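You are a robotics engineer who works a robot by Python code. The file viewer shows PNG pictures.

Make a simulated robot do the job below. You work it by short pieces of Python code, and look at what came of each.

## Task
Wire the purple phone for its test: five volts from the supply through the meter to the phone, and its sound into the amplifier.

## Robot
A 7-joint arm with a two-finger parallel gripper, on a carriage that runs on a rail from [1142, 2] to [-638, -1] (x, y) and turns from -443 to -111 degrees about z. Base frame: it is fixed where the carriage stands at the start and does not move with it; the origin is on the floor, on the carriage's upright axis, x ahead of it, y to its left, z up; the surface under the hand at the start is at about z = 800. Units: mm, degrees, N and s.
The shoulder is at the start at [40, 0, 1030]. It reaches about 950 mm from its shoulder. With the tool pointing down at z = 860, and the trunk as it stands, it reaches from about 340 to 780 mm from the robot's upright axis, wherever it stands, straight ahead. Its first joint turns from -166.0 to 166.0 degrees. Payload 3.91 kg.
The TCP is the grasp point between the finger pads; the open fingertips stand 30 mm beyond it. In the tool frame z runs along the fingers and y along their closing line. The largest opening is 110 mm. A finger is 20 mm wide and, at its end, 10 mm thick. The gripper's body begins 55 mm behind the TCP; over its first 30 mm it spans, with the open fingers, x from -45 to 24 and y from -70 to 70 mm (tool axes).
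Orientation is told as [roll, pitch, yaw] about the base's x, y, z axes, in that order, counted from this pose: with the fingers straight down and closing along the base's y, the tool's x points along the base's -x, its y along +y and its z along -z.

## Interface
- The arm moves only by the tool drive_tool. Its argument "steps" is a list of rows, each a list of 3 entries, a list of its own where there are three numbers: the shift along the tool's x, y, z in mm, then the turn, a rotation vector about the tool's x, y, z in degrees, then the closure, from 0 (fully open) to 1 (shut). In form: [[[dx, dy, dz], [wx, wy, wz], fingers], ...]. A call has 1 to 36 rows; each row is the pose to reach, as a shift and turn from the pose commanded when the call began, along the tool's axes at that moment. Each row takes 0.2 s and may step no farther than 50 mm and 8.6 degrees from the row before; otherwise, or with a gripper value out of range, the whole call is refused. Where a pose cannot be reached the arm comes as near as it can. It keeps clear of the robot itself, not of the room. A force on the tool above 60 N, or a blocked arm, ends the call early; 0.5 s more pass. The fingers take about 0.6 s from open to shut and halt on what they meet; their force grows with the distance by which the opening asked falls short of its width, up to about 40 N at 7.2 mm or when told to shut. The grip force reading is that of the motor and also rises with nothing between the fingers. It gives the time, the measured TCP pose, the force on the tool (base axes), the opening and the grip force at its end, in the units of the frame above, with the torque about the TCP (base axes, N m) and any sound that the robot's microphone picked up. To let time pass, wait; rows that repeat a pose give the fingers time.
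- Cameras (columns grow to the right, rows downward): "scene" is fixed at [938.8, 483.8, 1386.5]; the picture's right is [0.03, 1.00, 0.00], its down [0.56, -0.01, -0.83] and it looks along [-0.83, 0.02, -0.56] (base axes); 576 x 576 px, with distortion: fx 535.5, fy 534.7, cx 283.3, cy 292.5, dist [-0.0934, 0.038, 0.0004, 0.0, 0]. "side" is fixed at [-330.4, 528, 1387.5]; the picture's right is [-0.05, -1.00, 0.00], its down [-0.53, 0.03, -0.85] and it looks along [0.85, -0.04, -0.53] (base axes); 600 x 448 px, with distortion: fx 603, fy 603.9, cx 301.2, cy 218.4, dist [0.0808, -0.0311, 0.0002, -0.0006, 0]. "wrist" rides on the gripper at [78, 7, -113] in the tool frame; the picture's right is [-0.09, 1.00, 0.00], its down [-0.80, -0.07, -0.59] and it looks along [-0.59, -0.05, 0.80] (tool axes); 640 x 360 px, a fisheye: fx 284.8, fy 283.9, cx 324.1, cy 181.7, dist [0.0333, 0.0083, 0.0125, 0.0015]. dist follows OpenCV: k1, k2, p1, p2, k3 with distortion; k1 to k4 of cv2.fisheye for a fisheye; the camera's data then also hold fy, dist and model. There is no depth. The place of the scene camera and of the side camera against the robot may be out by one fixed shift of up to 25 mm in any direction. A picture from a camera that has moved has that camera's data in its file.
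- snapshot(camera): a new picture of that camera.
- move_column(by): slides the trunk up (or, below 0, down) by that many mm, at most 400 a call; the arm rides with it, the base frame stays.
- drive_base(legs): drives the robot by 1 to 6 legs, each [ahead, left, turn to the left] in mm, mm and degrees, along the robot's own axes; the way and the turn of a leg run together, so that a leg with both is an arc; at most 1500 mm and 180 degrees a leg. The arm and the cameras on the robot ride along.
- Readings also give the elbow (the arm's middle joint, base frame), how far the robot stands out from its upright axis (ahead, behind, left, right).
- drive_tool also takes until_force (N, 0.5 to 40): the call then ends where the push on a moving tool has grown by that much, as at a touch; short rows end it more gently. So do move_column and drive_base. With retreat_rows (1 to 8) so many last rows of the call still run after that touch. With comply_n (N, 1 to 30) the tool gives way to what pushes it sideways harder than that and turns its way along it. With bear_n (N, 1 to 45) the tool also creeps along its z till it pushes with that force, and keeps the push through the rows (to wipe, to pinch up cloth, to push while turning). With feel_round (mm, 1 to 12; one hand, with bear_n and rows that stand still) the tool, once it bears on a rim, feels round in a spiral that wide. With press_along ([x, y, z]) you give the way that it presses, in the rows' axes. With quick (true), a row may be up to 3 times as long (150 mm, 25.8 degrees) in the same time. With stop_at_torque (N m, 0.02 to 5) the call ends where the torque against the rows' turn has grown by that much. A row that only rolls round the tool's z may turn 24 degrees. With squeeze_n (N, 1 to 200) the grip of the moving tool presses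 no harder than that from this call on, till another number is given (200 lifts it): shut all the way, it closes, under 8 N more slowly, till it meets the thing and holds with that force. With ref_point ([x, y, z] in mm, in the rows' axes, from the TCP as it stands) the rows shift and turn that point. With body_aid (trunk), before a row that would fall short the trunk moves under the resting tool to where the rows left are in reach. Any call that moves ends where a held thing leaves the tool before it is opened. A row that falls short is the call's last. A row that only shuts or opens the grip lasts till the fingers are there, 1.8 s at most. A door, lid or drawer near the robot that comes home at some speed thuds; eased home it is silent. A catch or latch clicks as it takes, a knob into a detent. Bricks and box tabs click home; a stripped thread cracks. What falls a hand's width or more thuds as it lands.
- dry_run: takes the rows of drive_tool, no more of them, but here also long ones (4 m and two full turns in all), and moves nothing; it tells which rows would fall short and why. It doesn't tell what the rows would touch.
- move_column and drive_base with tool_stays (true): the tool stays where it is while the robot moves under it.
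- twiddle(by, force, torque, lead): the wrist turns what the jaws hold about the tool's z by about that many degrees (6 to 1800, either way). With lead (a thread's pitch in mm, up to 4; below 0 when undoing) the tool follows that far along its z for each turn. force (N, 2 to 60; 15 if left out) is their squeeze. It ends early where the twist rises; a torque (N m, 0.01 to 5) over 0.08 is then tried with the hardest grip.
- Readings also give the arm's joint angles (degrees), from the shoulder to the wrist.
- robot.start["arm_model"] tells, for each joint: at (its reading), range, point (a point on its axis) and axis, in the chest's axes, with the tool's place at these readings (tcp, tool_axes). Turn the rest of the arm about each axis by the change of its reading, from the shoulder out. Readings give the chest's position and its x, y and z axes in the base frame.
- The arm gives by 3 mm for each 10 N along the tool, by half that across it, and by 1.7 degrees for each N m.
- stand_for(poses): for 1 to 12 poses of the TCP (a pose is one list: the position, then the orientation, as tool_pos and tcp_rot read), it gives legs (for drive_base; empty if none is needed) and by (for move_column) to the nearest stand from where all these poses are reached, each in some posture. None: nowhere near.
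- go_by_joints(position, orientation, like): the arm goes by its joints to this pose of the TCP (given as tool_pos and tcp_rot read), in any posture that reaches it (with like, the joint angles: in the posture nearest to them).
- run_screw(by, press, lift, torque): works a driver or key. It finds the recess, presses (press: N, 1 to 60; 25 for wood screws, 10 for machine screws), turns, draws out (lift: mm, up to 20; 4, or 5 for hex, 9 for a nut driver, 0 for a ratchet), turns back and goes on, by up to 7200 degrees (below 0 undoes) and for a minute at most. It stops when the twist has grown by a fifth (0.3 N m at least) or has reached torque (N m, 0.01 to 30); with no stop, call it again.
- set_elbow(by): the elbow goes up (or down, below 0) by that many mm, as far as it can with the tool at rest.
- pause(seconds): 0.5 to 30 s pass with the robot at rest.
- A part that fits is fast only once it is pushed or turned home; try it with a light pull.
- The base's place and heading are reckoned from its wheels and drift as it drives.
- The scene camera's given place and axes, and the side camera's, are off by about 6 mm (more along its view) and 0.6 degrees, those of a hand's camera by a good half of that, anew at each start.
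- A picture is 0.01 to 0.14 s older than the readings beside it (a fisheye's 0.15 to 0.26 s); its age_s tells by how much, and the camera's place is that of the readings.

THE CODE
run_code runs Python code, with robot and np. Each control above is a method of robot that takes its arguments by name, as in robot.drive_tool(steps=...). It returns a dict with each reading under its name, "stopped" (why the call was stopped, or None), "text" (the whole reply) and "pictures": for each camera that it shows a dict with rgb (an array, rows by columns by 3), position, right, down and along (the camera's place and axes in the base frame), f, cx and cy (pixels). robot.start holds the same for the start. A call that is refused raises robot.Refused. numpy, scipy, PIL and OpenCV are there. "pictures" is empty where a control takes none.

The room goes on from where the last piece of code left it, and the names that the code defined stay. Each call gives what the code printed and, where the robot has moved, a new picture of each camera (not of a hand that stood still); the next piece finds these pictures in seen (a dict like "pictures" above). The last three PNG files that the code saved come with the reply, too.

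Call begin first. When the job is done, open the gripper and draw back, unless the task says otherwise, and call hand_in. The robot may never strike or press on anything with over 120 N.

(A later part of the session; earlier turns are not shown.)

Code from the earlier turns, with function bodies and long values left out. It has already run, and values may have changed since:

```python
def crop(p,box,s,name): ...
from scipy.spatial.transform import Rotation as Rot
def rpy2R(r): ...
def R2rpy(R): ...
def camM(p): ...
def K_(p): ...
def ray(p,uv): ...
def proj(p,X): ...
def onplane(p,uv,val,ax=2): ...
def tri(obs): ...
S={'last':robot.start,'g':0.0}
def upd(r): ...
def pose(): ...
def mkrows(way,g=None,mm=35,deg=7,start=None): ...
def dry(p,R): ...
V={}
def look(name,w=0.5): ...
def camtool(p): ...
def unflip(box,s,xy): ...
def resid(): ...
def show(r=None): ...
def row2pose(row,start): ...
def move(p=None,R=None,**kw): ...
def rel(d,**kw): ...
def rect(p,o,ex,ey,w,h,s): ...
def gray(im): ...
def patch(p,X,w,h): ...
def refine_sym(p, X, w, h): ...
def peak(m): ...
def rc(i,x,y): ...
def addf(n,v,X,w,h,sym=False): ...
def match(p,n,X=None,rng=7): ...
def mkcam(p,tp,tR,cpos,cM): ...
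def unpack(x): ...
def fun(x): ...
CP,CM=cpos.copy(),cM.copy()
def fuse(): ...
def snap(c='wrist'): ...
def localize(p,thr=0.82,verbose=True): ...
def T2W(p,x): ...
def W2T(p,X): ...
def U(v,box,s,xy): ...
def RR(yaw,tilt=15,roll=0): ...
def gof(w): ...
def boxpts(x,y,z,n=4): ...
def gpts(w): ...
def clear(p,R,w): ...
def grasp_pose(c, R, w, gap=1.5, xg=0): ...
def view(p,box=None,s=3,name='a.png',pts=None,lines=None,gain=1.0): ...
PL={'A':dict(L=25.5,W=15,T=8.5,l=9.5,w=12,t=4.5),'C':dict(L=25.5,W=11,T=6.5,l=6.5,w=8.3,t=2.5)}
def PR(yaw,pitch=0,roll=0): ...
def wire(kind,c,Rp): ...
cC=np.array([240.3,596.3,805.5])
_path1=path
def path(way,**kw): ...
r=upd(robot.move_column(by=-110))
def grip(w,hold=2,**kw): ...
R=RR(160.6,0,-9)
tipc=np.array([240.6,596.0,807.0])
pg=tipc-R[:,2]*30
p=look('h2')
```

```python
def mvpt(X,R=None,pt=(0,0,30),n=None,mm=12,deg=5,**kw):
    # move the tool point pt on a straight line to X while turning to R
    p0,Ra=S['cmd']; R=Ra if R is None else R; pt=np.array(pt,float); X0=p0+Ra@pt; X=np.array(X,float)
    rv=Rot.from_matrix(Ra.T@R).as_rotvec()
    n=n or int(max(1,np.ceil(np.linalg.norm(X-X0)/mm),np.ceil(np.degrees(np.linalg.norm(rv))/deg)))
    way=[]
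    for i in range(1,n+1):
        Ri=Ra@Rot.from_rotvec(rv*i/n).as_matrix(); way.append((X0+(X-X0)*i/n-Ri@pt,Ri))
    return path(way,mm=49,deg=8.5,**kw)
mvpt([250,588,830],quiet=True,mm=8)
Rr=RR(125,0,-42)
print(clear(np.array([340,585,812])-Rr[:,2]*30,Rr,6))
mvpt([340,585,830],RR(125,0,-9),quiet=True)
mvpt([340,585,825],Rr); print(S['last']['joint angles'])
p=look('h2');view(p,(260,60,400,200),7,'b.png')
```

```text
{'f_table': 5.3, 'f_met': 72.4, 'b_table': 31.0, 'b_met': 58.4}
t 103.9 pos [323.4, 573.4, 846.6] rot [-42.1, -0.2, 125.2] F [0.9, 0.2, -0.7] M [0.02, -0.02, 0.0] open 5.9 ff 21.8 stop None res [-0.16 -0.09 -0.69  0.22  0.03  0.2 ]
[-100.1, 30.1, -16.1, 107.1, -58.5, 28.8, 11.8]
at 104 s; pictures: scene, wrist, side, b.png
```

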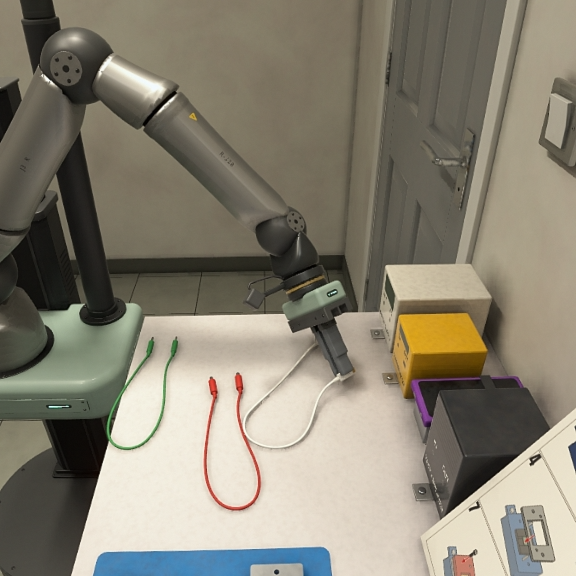

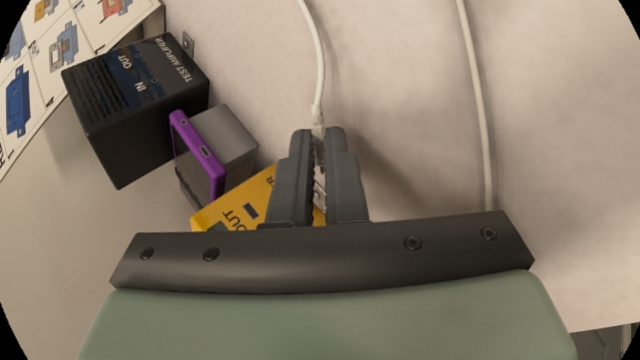

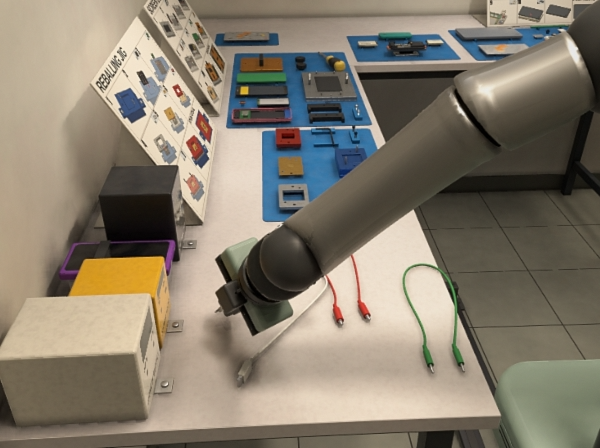

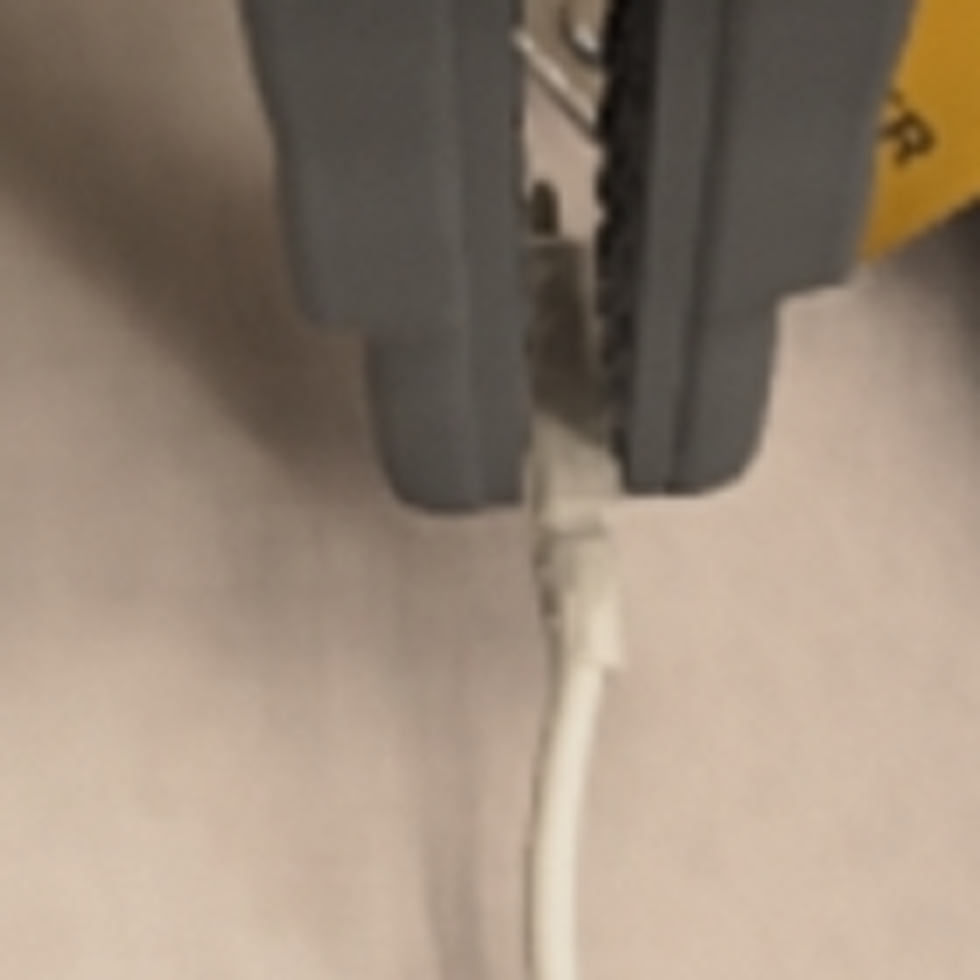

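```python
def tipnow(pt=(0,0,30)): return S['cmd'][0]+S['cmd'][1]@np.array(pt,float)
mvpt([340,585,813],quiet=True,mm=6)
r=rel([0,0,-9],mm=0.8,until_force=2.5); print(tipnow())
rel([0,0,1.2],quiet=True)
grip(11); p=look('h2');view(p,(260,60,400,200),7,'a.png')
left=np.array([np.cos(np.radians(215)),np.sin(np.radians(215)),0])
rel(left*4+[0,0,.5],mm=1,quiet=True); p=look('h2');view(p,(260,60,400,200),7,'b.png')
rel(left*8,mm=1.5,quiet=True); p=look('h2');view(p,(260,60,400,200),7,'c.png'); show()
```

```text
t 107.5 pos [324.4, 573.8, 830.7] rot [-42.3, 0.0, 125.1] F [0.9, -0.2, 1.6] M [0.03, -0.03, -0.01] open 5.9 ff 21.3 stop stopped in row 9: the force on the tool changed by as much as was asked; the commanded pose now lies on the row's line, as far along as the tool got res [0. 0. 0. 0. 0. 0.]
   > stopped in row 9: the force on the tool changed by as much as was asked; the commanded pose now lies on the row's line, as far along as the tool got
[340.92 585.41 808.51]
t 108.9 pos [323.9, 572.9, 832.4] rot [-42.2, 0.0, 125.1] F [0.8, 1.1, 2.8] M [0.01, -0.05, 0.01] open 10.8 ff 0.1 stop None res [-0.2  -0.4   0.5  -0.04 -0.03 -0.  ]
   > mean force: [0.33, -0.03, 1.36]
t 113.2 pos [315.2, 565.5, 832.4] rot [-42.1, -0.2, 125.1] F [0.1, 0.0, 0.7] M [-0.01, -0.03, 0.01] open 11.1 ff 0.0 stop None res [ 0.7  -0.81 -0.03  0.04  0.12 -0.02]
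   > mean force: [0.07, 0.23, 0.22]
at 113 s; pictures: scene, wrist, side, a.png, b.png, c.png
```

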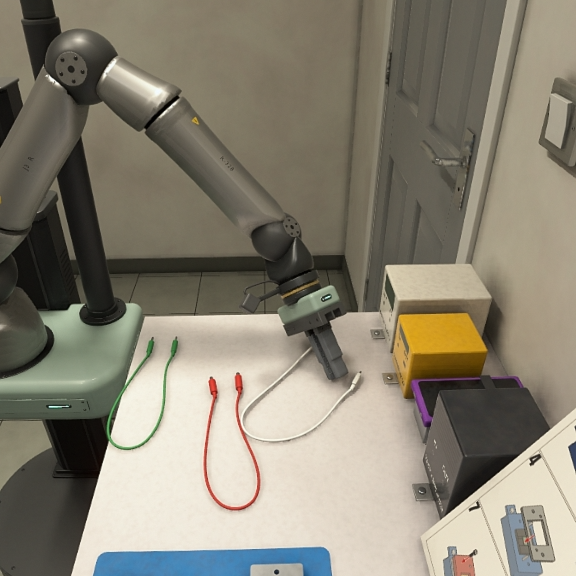

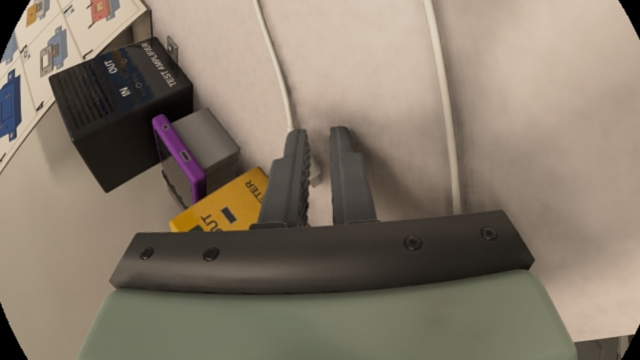

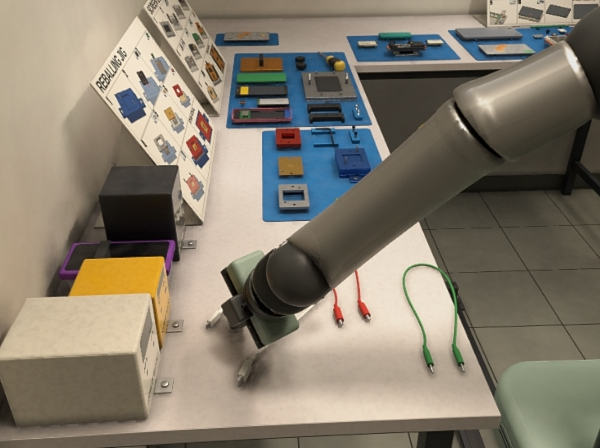

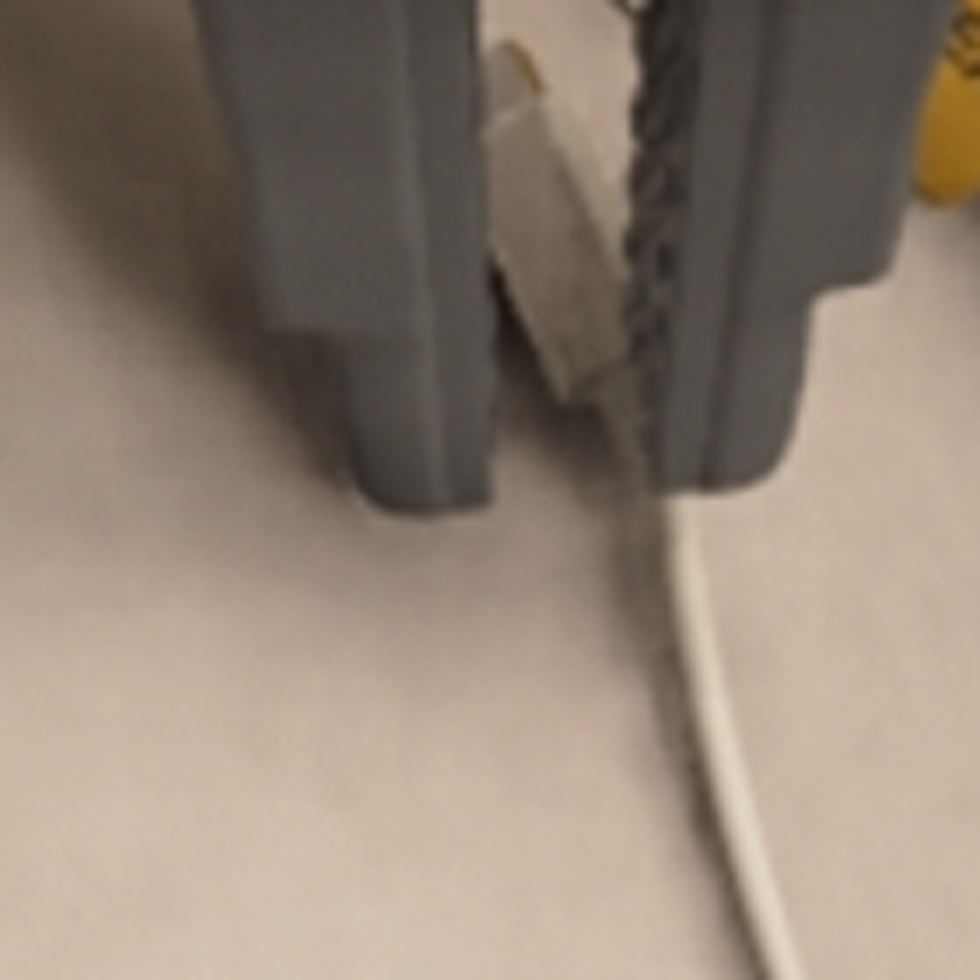

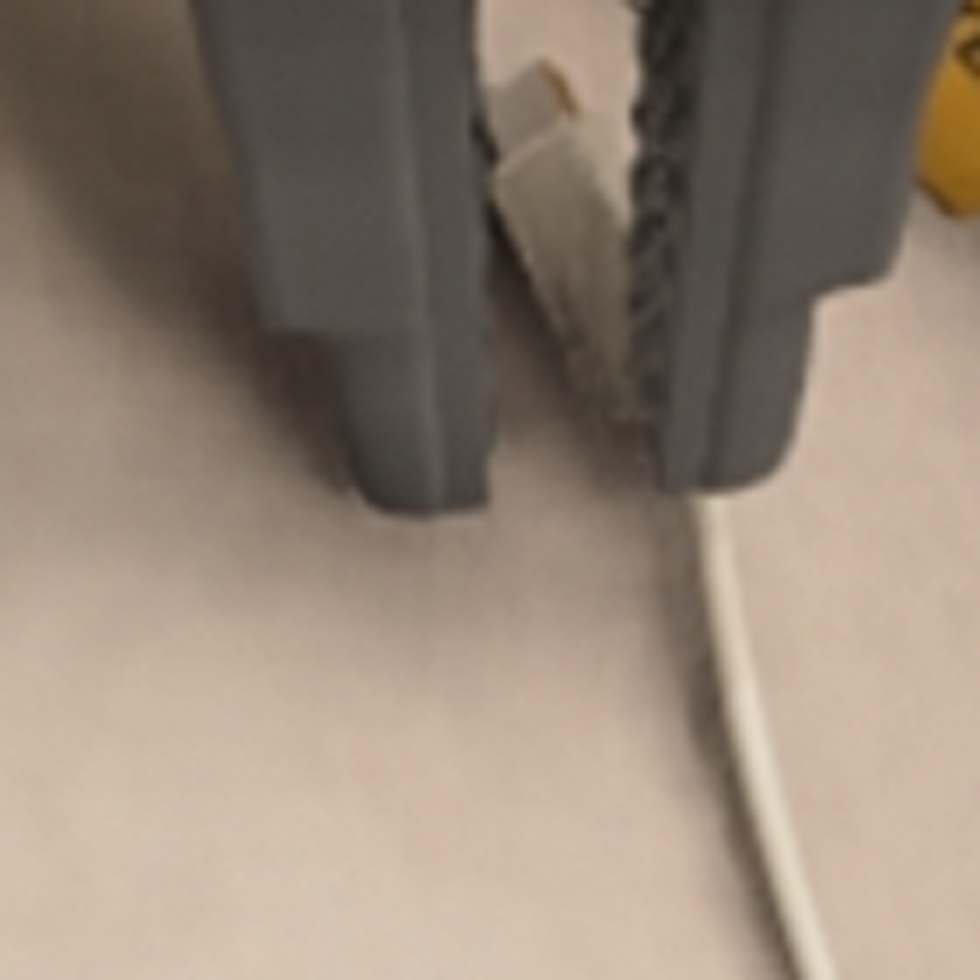

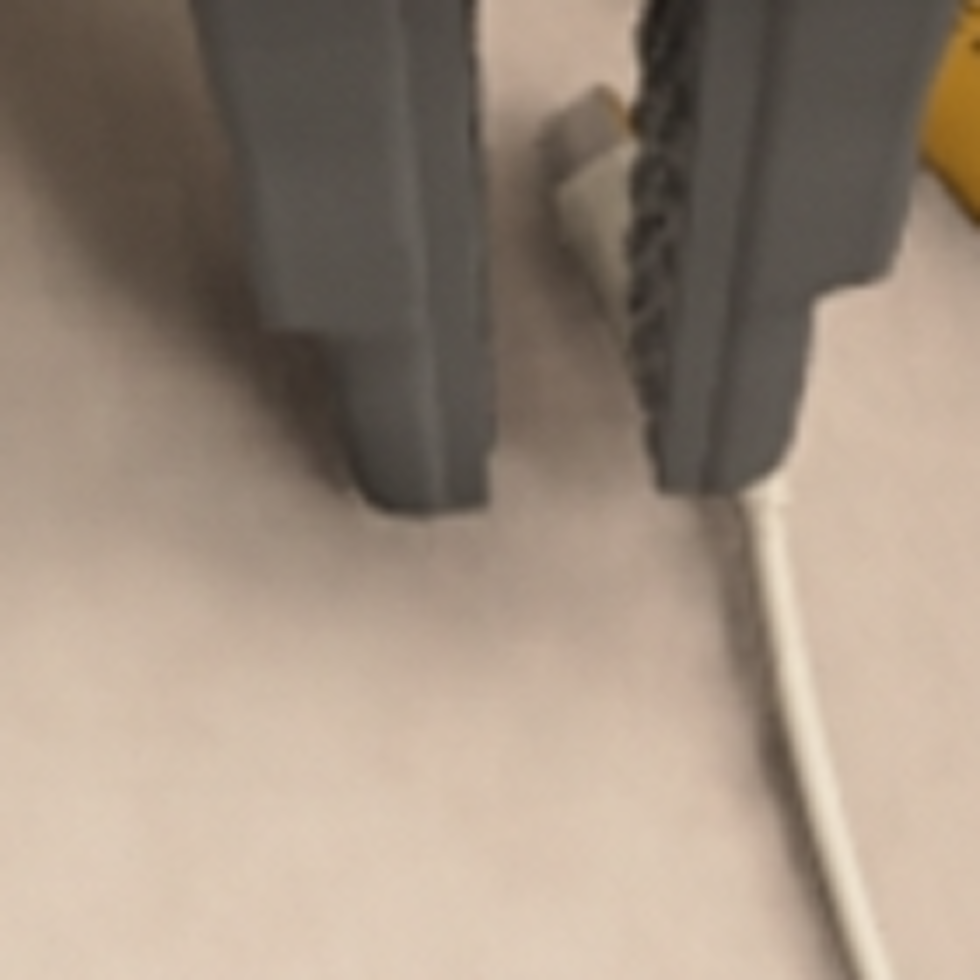

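```python
rel([-5,-3,35],quiet=True)
mvpt([335,585,845],RR(135,10,0),g=gof(50),quiet=True,mm=25); p=V['x1']=localize(look('x1')); view(p,(260,40,400,180),7,'a.png')
mvpt([325,600,840],RR(80,25,0),quiet=True,mm=25); p=V['x2']=localize(look('x2')); view(p,(240,40,400,180),7,'b.png'); show()
```

```text
loc n 5 corr [-0.78  0.11  0.06  0.02  0.06 -0.17] rms 0.02 tp [337.57 581.88 875.07] rpy [  0.23 -10.06 134.73] tp-cmd [-0.93  0.38  0.31]
loc n 10 corr [-0.16  0.05  0.26  0.14 -0.01  0.  ] rms 0.1 tp [322.8  588.18 867.45] rpy [  0.11 -25.19  79.99] tp-cmd [-0.1   0.46  0.27]
t 120.3 pos [323.1, 589.1, 867.2] rot [0.2, -25.1, 80.0] F [0.6, 1.1, 0.0] M [-0.03, 0.02, 0.03] open 50.1 ff 0.1 stop None res [0.2  1.39 0.02 0.11 0.14 0.09]
   > mean force: [-0.42, -0.22, 0.03]
at 120 s; pictures: scene, wrist, side, a.png, b.png
```

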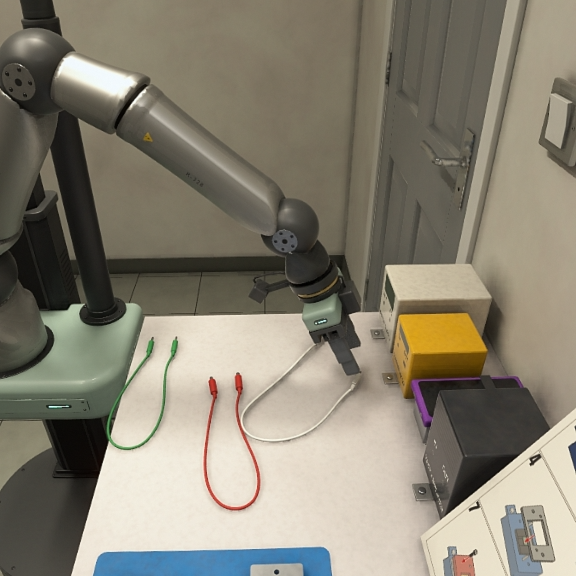

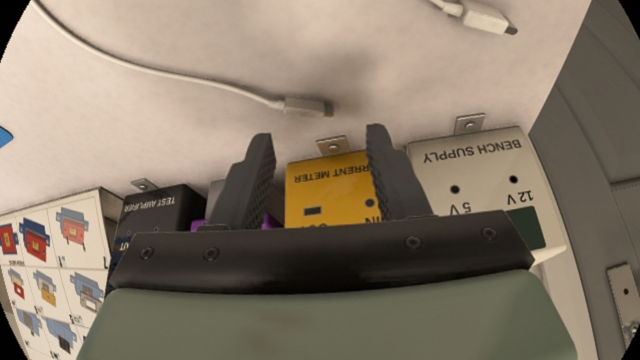

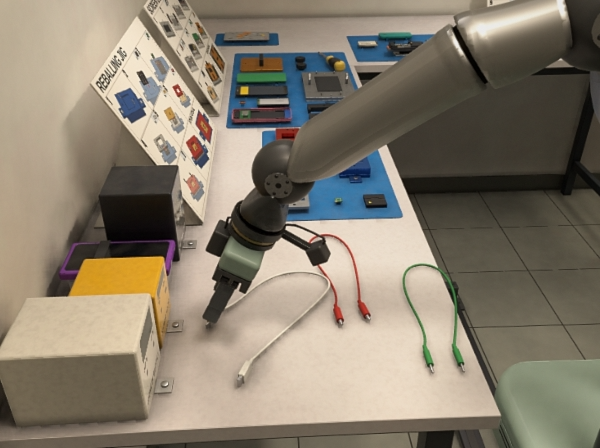

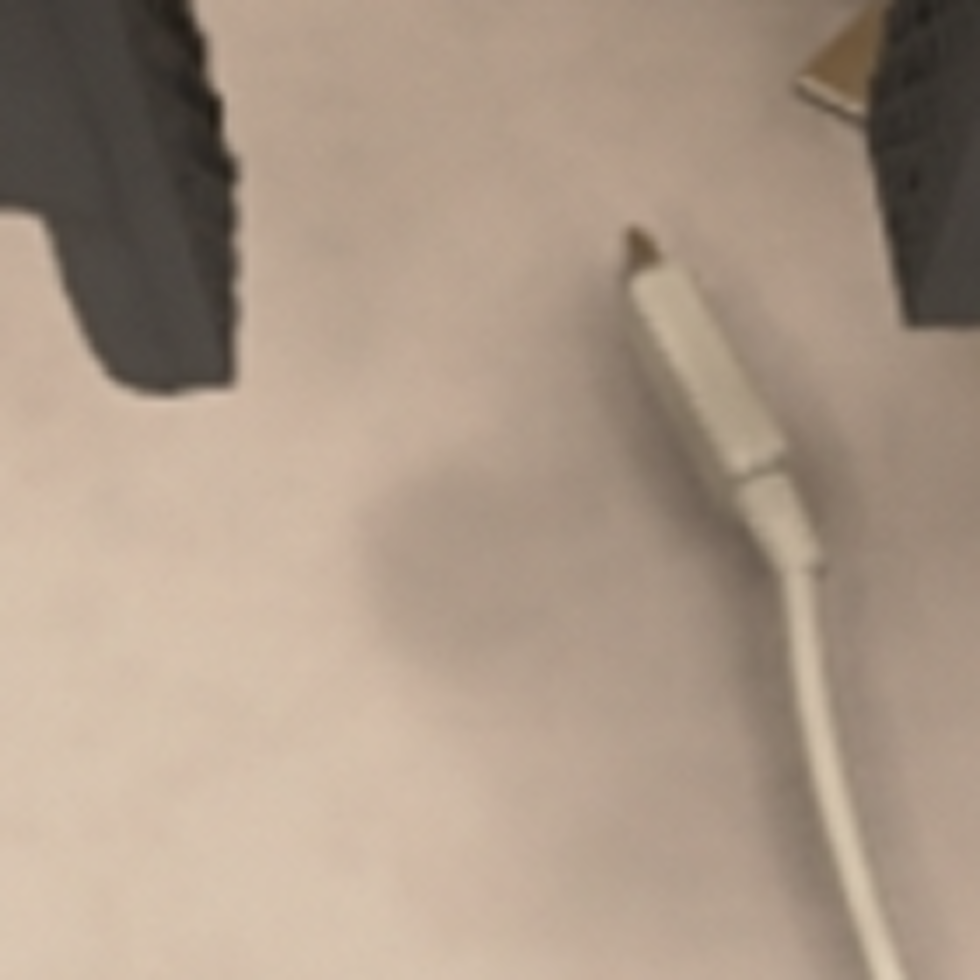

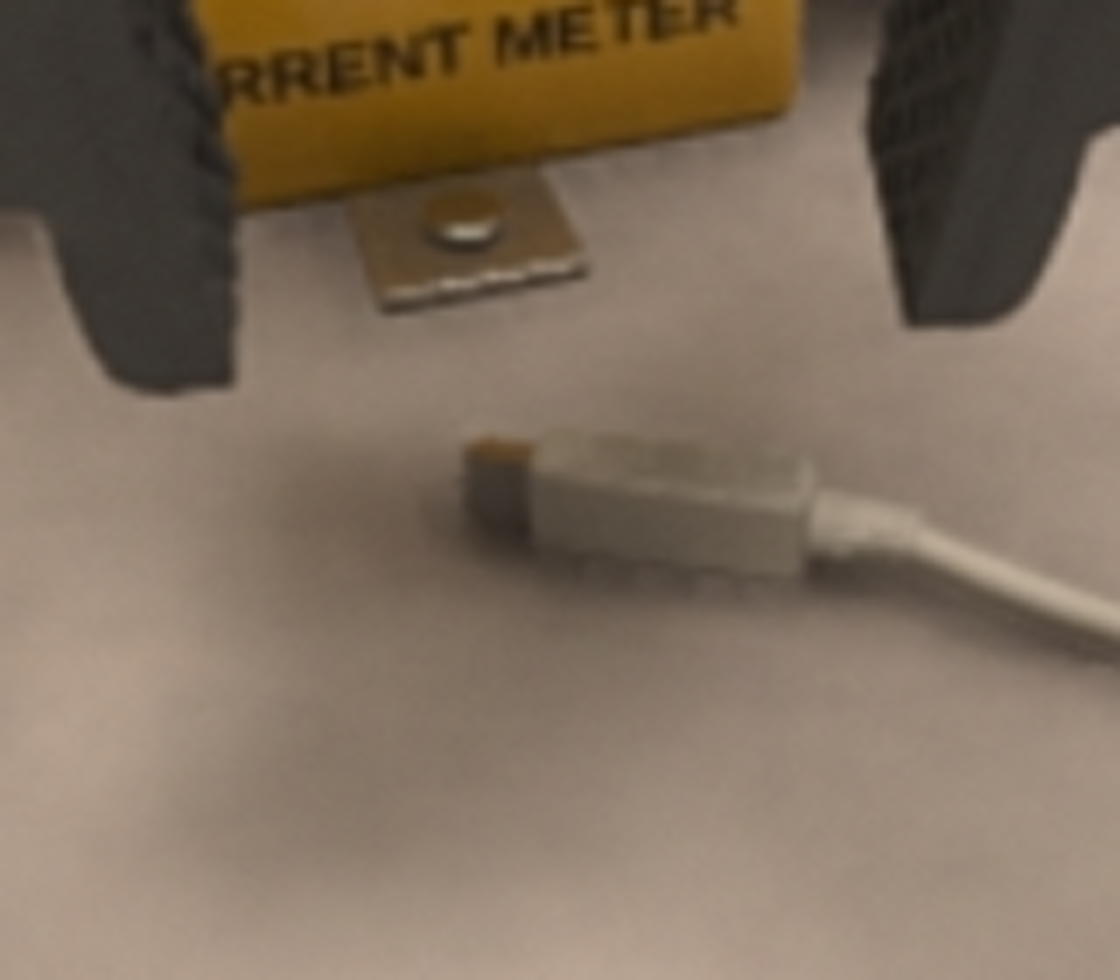

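```python
bx1=(260,40,400,180); bx2=(240,40,400,180)
f_,e=tri([U('x1',bx1,7,(655,275)),U('x2',bx2,7,(545,447))]); print(f_,e)
r_,e=tri([U('x1',bx1,7,(758,460)),U('x2',bx2,7,(808,480))]); print(r_,e)
cC=(f_+r_)/2; yC=np.degrees(np.arctan2(*(f_-r_)[[1,0]])); print(cC,yC)
cC[2]=805.5
view(V['x1'],bx1,7,'a.png',lines=wire('C',cC,PR(yC,0,90)));view(V['x2'],bx2,7,'b.png',lines=wire('C',cC,PR(yC,0,90)))
for yaw in (yC,yC-90):
  for tl,ro in((0,0),(0,-10),(15,0)):
    R=RR(yaw,tl,ro); print(yaw,tl,ro,clear(cC+[0,0,3]-R[:,2]*30,R,0))
# body width from the wrist picture
p=V['x2']
for uv in [(110,281),(122,243),(535,262),(513,208),(110,291),(530,270)]:
    d=ray(p,uv)@p['tR']; print(uv,CP+d*(24-CP[0])/d[0], CP+d*(-55-CP[2])/d[2])
```

```text
[325.2  610.37 810.41] [0.26 0.28]
[346.3  598.67 810.52] [0.26 0.27]
[335.75 604.52 810.47] 150.99756778171047
150.99756778171047 0 0 {'f_table': 8.5, 'f_met': 45.8, 'b_table': 93.5, 'b_met': 0.0}
150.99756778171047 0 -10 {'f_table': 7.3, 'f_met': 48.7, 'b_table': 80.7, 'b_met': 9.7}
150.99756778171047 15 0 {'f_table': 5.9, 'f_met': 48.2, 'b_table': 84.4, 'b_met': 6.0}
60.99756778171047 0 0 {'f_table': 8.5, 'f_met': 48.5, 'b_table': 93.5, 'b_met': 0.0}
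60.99756778171047 0 -10 {'f_table': 7.3, 'f_met': 41.5, 'b_table': 80.7, 'b_met': 0.0}
60.99756778171047 15 0 {'f_table': 5.9, 'f_met': 52.9, 'b_table': 84.4, 'b_met': 16.9}
(110, 281) [ 24.   -53.97 -74.16] [ -6.5  -89.91 -55.  ]
(122, 243) [ 24.   -57.73 -60.15] [ 18.23 -64.94 -55.  ]
(535, 262) [ 24.    54.56 -74.86] [ -8.31  82.85 -55.  ]
(513, 208) [ 24.    58.28 -55.74] [ 23.24  58.99 -55.  ]
(110, 291) [ 24.   -52.07 -77.26] [-15.11 -96.75 -55.  ]
(530, 270) [ 24.    51.95 -76.75] [-13.56  82.99 -55.  ]
at 120 s; pictures: a.png, b.png
```

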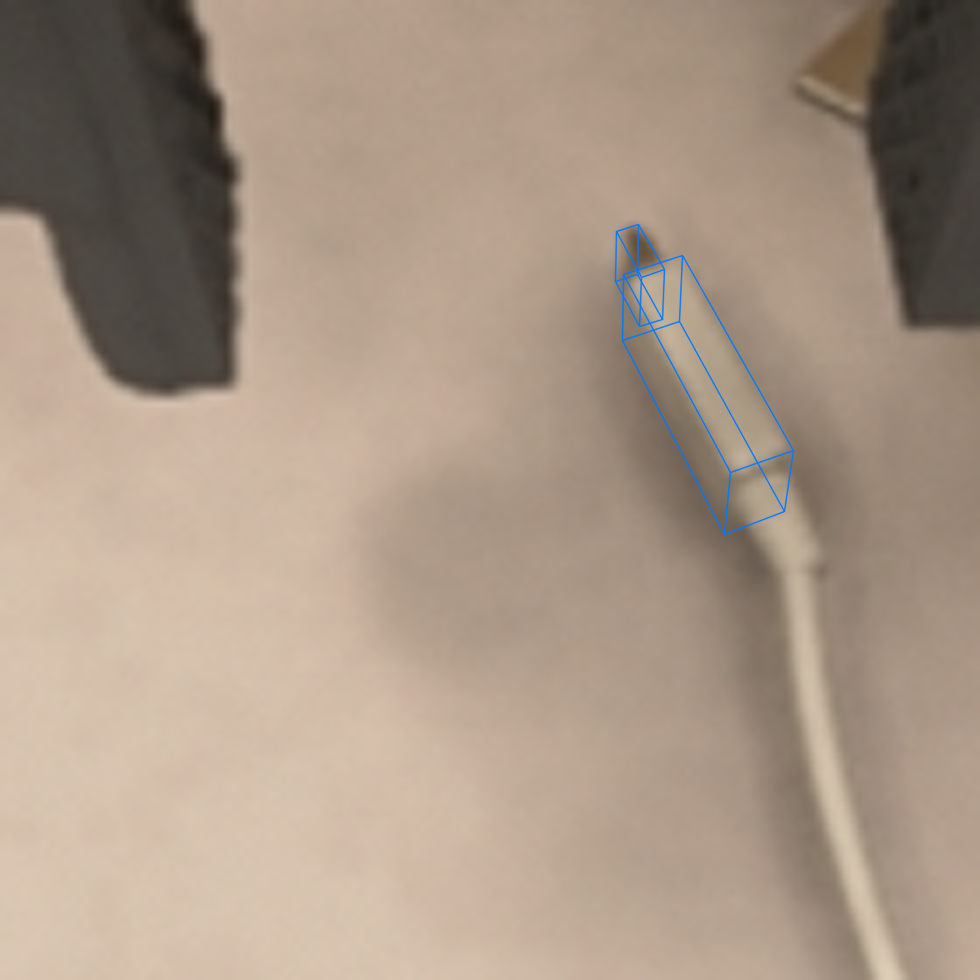

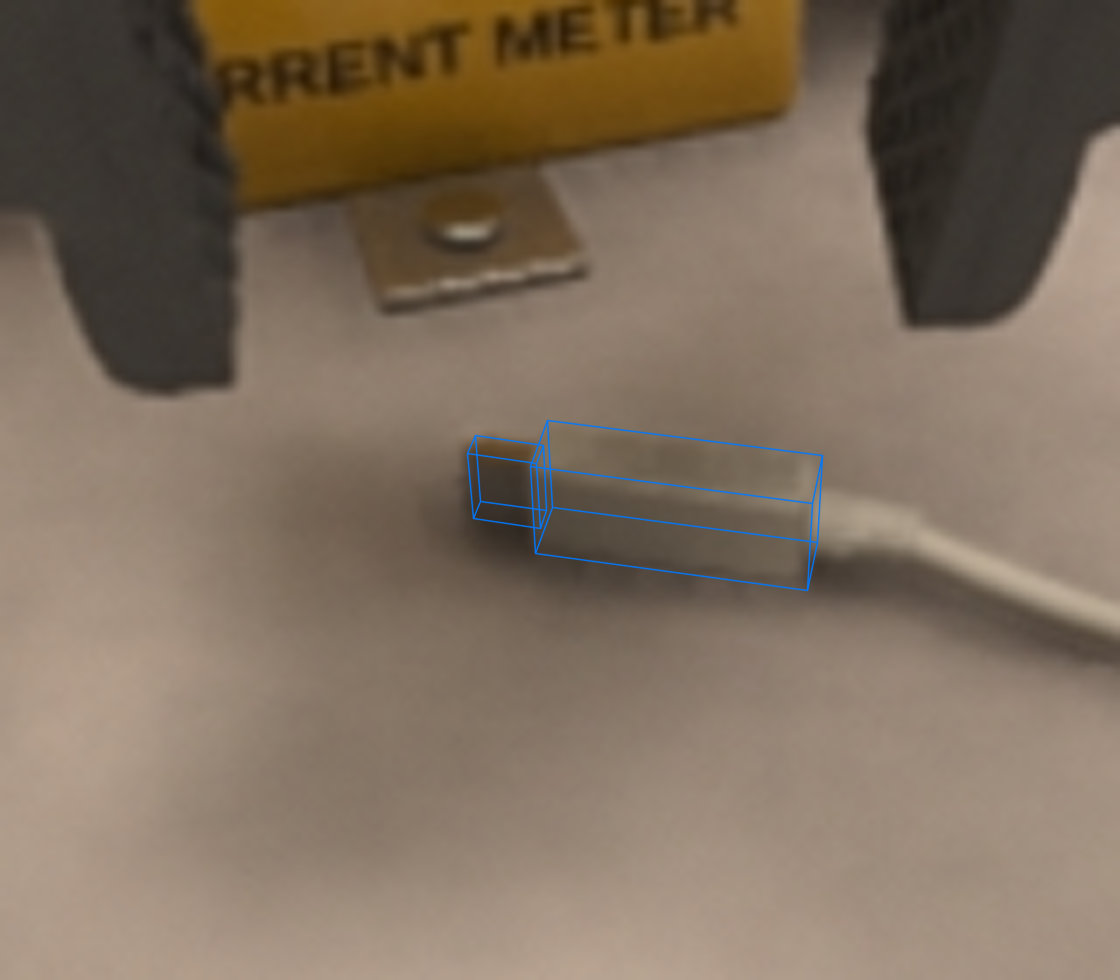

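```python
PL['C'].update(L=24.5,W=10.5,T=6.0); cC[2]=805.25
def gpts(w):
    h=w/2
    f=np.r_[boxpts((-10,10),(h,h+9),(28,30),2),boxpts((-10,10),(h,h+10),(12,27),2),boxpts((-10,10),(h,h+17),(-55,12),4)]
    f=np.r_[f,f*[1,-1,1]]
    cam=np.array([CP+CM[0]*a+CM[1]*b-CM[2]*c for a in(-20,20) for b in(-17,17) for c in(-2,32)])
    hw=max(59,h+17)
    b=np.r_[boxpts((-45,24),(-hw,hw),(-80,-55),6),boxpts((-35,35),(-57,57),(-135,-80),5),boxpts((-75,-35),(-25,25),(-150,-90)),cam,boxpts((-45,45),(-45,45),(-180,-135)),boxpts((-55,55),(-55,55),(-250,-170))]
    return f,b
def slant_pose(c,yaw,tilt,back,z=801.0):
    # lowest finger corner 'back' mm behind the body centre
    R=RR(yaw,tilt); a=PR(yaw)[:,0]; X=np.array([c[0],c[1],z])-a*back
    return X-R@np.array([10,0,30.]),R
pg,R=slant_pose(cC,yC,45,3.75); print(pg,clear(pg,R,16))
mvpt([345,590,845],RR(yC,30),g=gof(16),quiet=True,mm=25)
move(pg+[0,0,18],R,quiet=True); p=localize(look('h')); show(); print(S['last']['joint angles'])
view(p,(260,40,400,180),7,'a.png',lines=wire('C',cC,PR(yC,0,90)))
```

```text
[351.4  595.85 829.28] {'f_table': 1.0, 'f_met': 44.7, 'b_table': 32.5, 'b_met': 29.3}
loc n 7 corr [ 0.49 -0.04 -0.13  0.04 -0.1  -0.11] rms 0.07 tp [351.52 596.11 847.77] rpy [ -0.07 -44.89 150.87] tp-cmd [0.26 0.15 0.26]
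t 125.2 pos [350.5, 596.6, 848.8] rot [0.1, -44.9, 150.8] F [0.1, 0.9, 0.2] M [0.0, 0.0, 0.02] open 15.9 ff 0.2 stop None res [-0.76  0.65  1.29 -0.1  -0.05 -0.11]
   > mean force: [-0.24, 0.14, 0.06]
[-32.0, 52.9, 48.5, 82.9, 10.1, 52.4, -91.7]
at 125 s; pictures: scene, wrist, side, a.png
```

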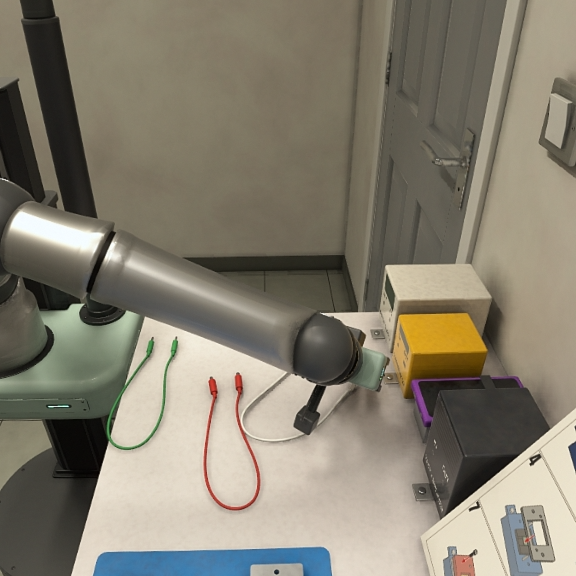

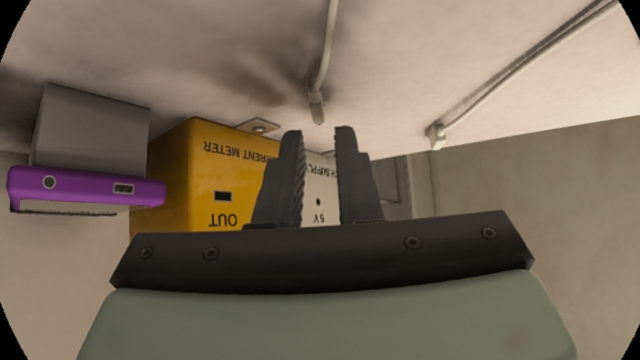

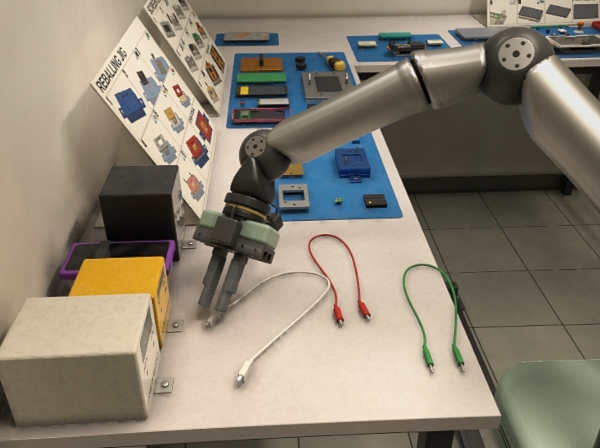

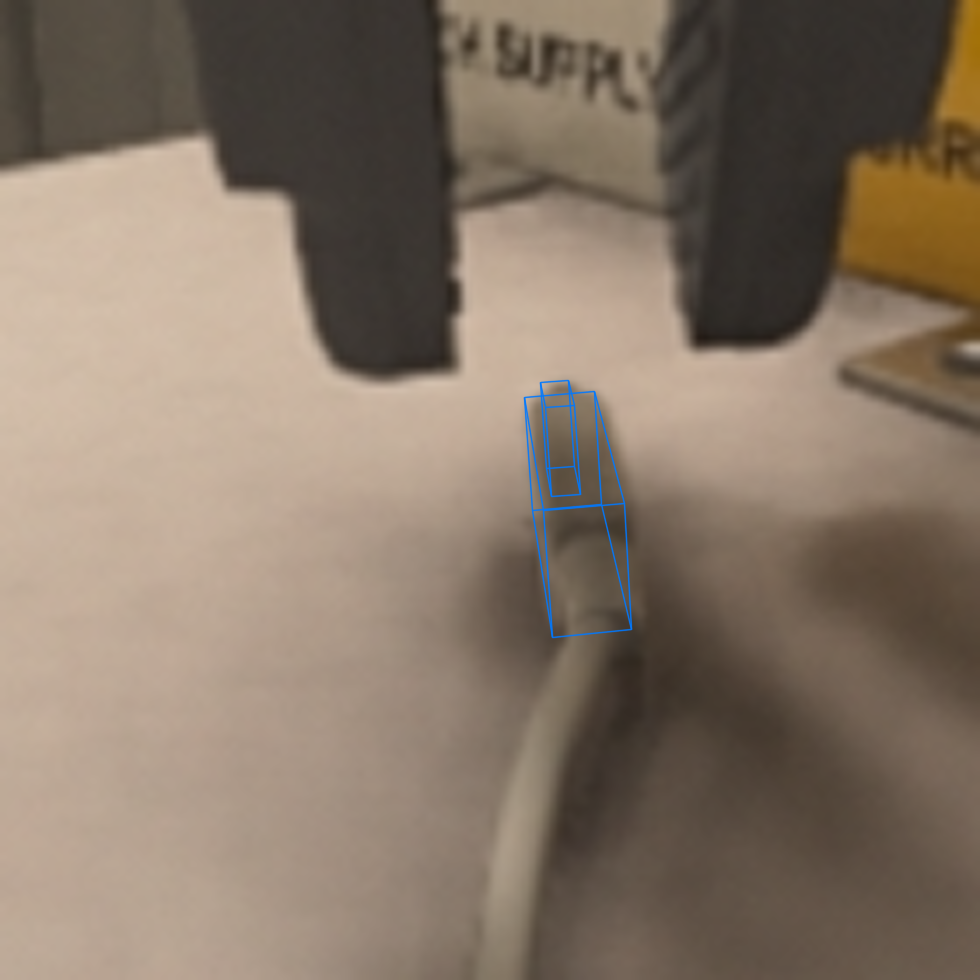

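```python
move(pg+[0,0,5],R,mm=5,quiet=True)
r=move(pg,R,mm=1,until_force=3); pa=V['gC0']=localize(look('gC0'))
grip(0,squeeze_n=25); pb=V['gC1']=localize(look('gC1')); show()
cT=W2T(pa,cC); RT=pa['tR'].T@PR(yC,0,90); print(cT,RT)
view(pa,(280,90,370,170),12,'a.png',lines=wire('C',cC,PR(yC,0,90)),gain=1.4)
view(pb,(280,90,370,170),12,'b.png',gain=1.4)
rel([0,0,30],mm=6); pc=V['gC2']=localize(look('gC2'))
view(pc,(280,90,370,170),12,'c.png',lines=wire('C',T2W(pc,[cT[0],0,cT[2]]),pc['tR']@RT),gain=1.4)
```

```text
t 127.5 pos [350.9, 595.3, 829.4] rot [0.1, -44.9, 150.8] F [0.3, -0.4, 0.5] M [0.0, -0.01, 0.0] open 15.9 ff 0.1 stop None res [-0.5  -0.55  0.12 -0.11 -0.05 -0.13]
few [('tLY', array([310.72, 188.06])), ('tER', array([214.02, 176.14]))]
t 129.2 pos [350.8, 595.3, 829.5] rot [0.1, -44.9, 150.8] F [0.2, 0.0, -0.3] M [0.04, 0.02, 0.03] open 5.9 ff 25.0 stop None res [-0.54 -0.48  0.2  -0.1  -0.05 -0.11]
   > mean force: [0.02, -0.13, 0.11]
few [('tER', array([214.09, 175.98]))]
t 129.7 pos [350.8, 595.3, 829.5] rot [0.1, -44.9, 150.8] F [-0.3, -1.1, -0.3] M [-0.03, 0.0, -0.01] open 5.9 ff 24.4 stop None res [-0.47 -0.42  0.18 -0.08 -0.04 -0.1 ]
   > mean force: [0.05, 0.18, -0.04]
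[ 4.4  -0.32 29.63] [[-0.71 -0.71 -0.  ]
 [ 0.    0.   -1.  ]
 [ 0.71 -0.71  0.  ]]
t 131.1 pos [351.5, 596.1, 859.8] rot [0.1, -44.9, 150.8] F [0.0, 0.2, 0.3] M [-0.02, 0.0, -0.03] open 5.9 ff 24.5 stop None res [ 0.23  0.38  0.48 -0.08 -0.04 -0.1 ]
loc n 7 corr [ 0.17 -0.39 -0.63  0.09 -0.05  0.08] rms 0.07 tp [351.53 595.48 858.88] rpy [ -0.09 -44.94 151.06] tp-cmd [ 0.23 -0.29 -0.51]
at 132 s; pictures: scene, wrist, side, a.png, b.png, c.png
```

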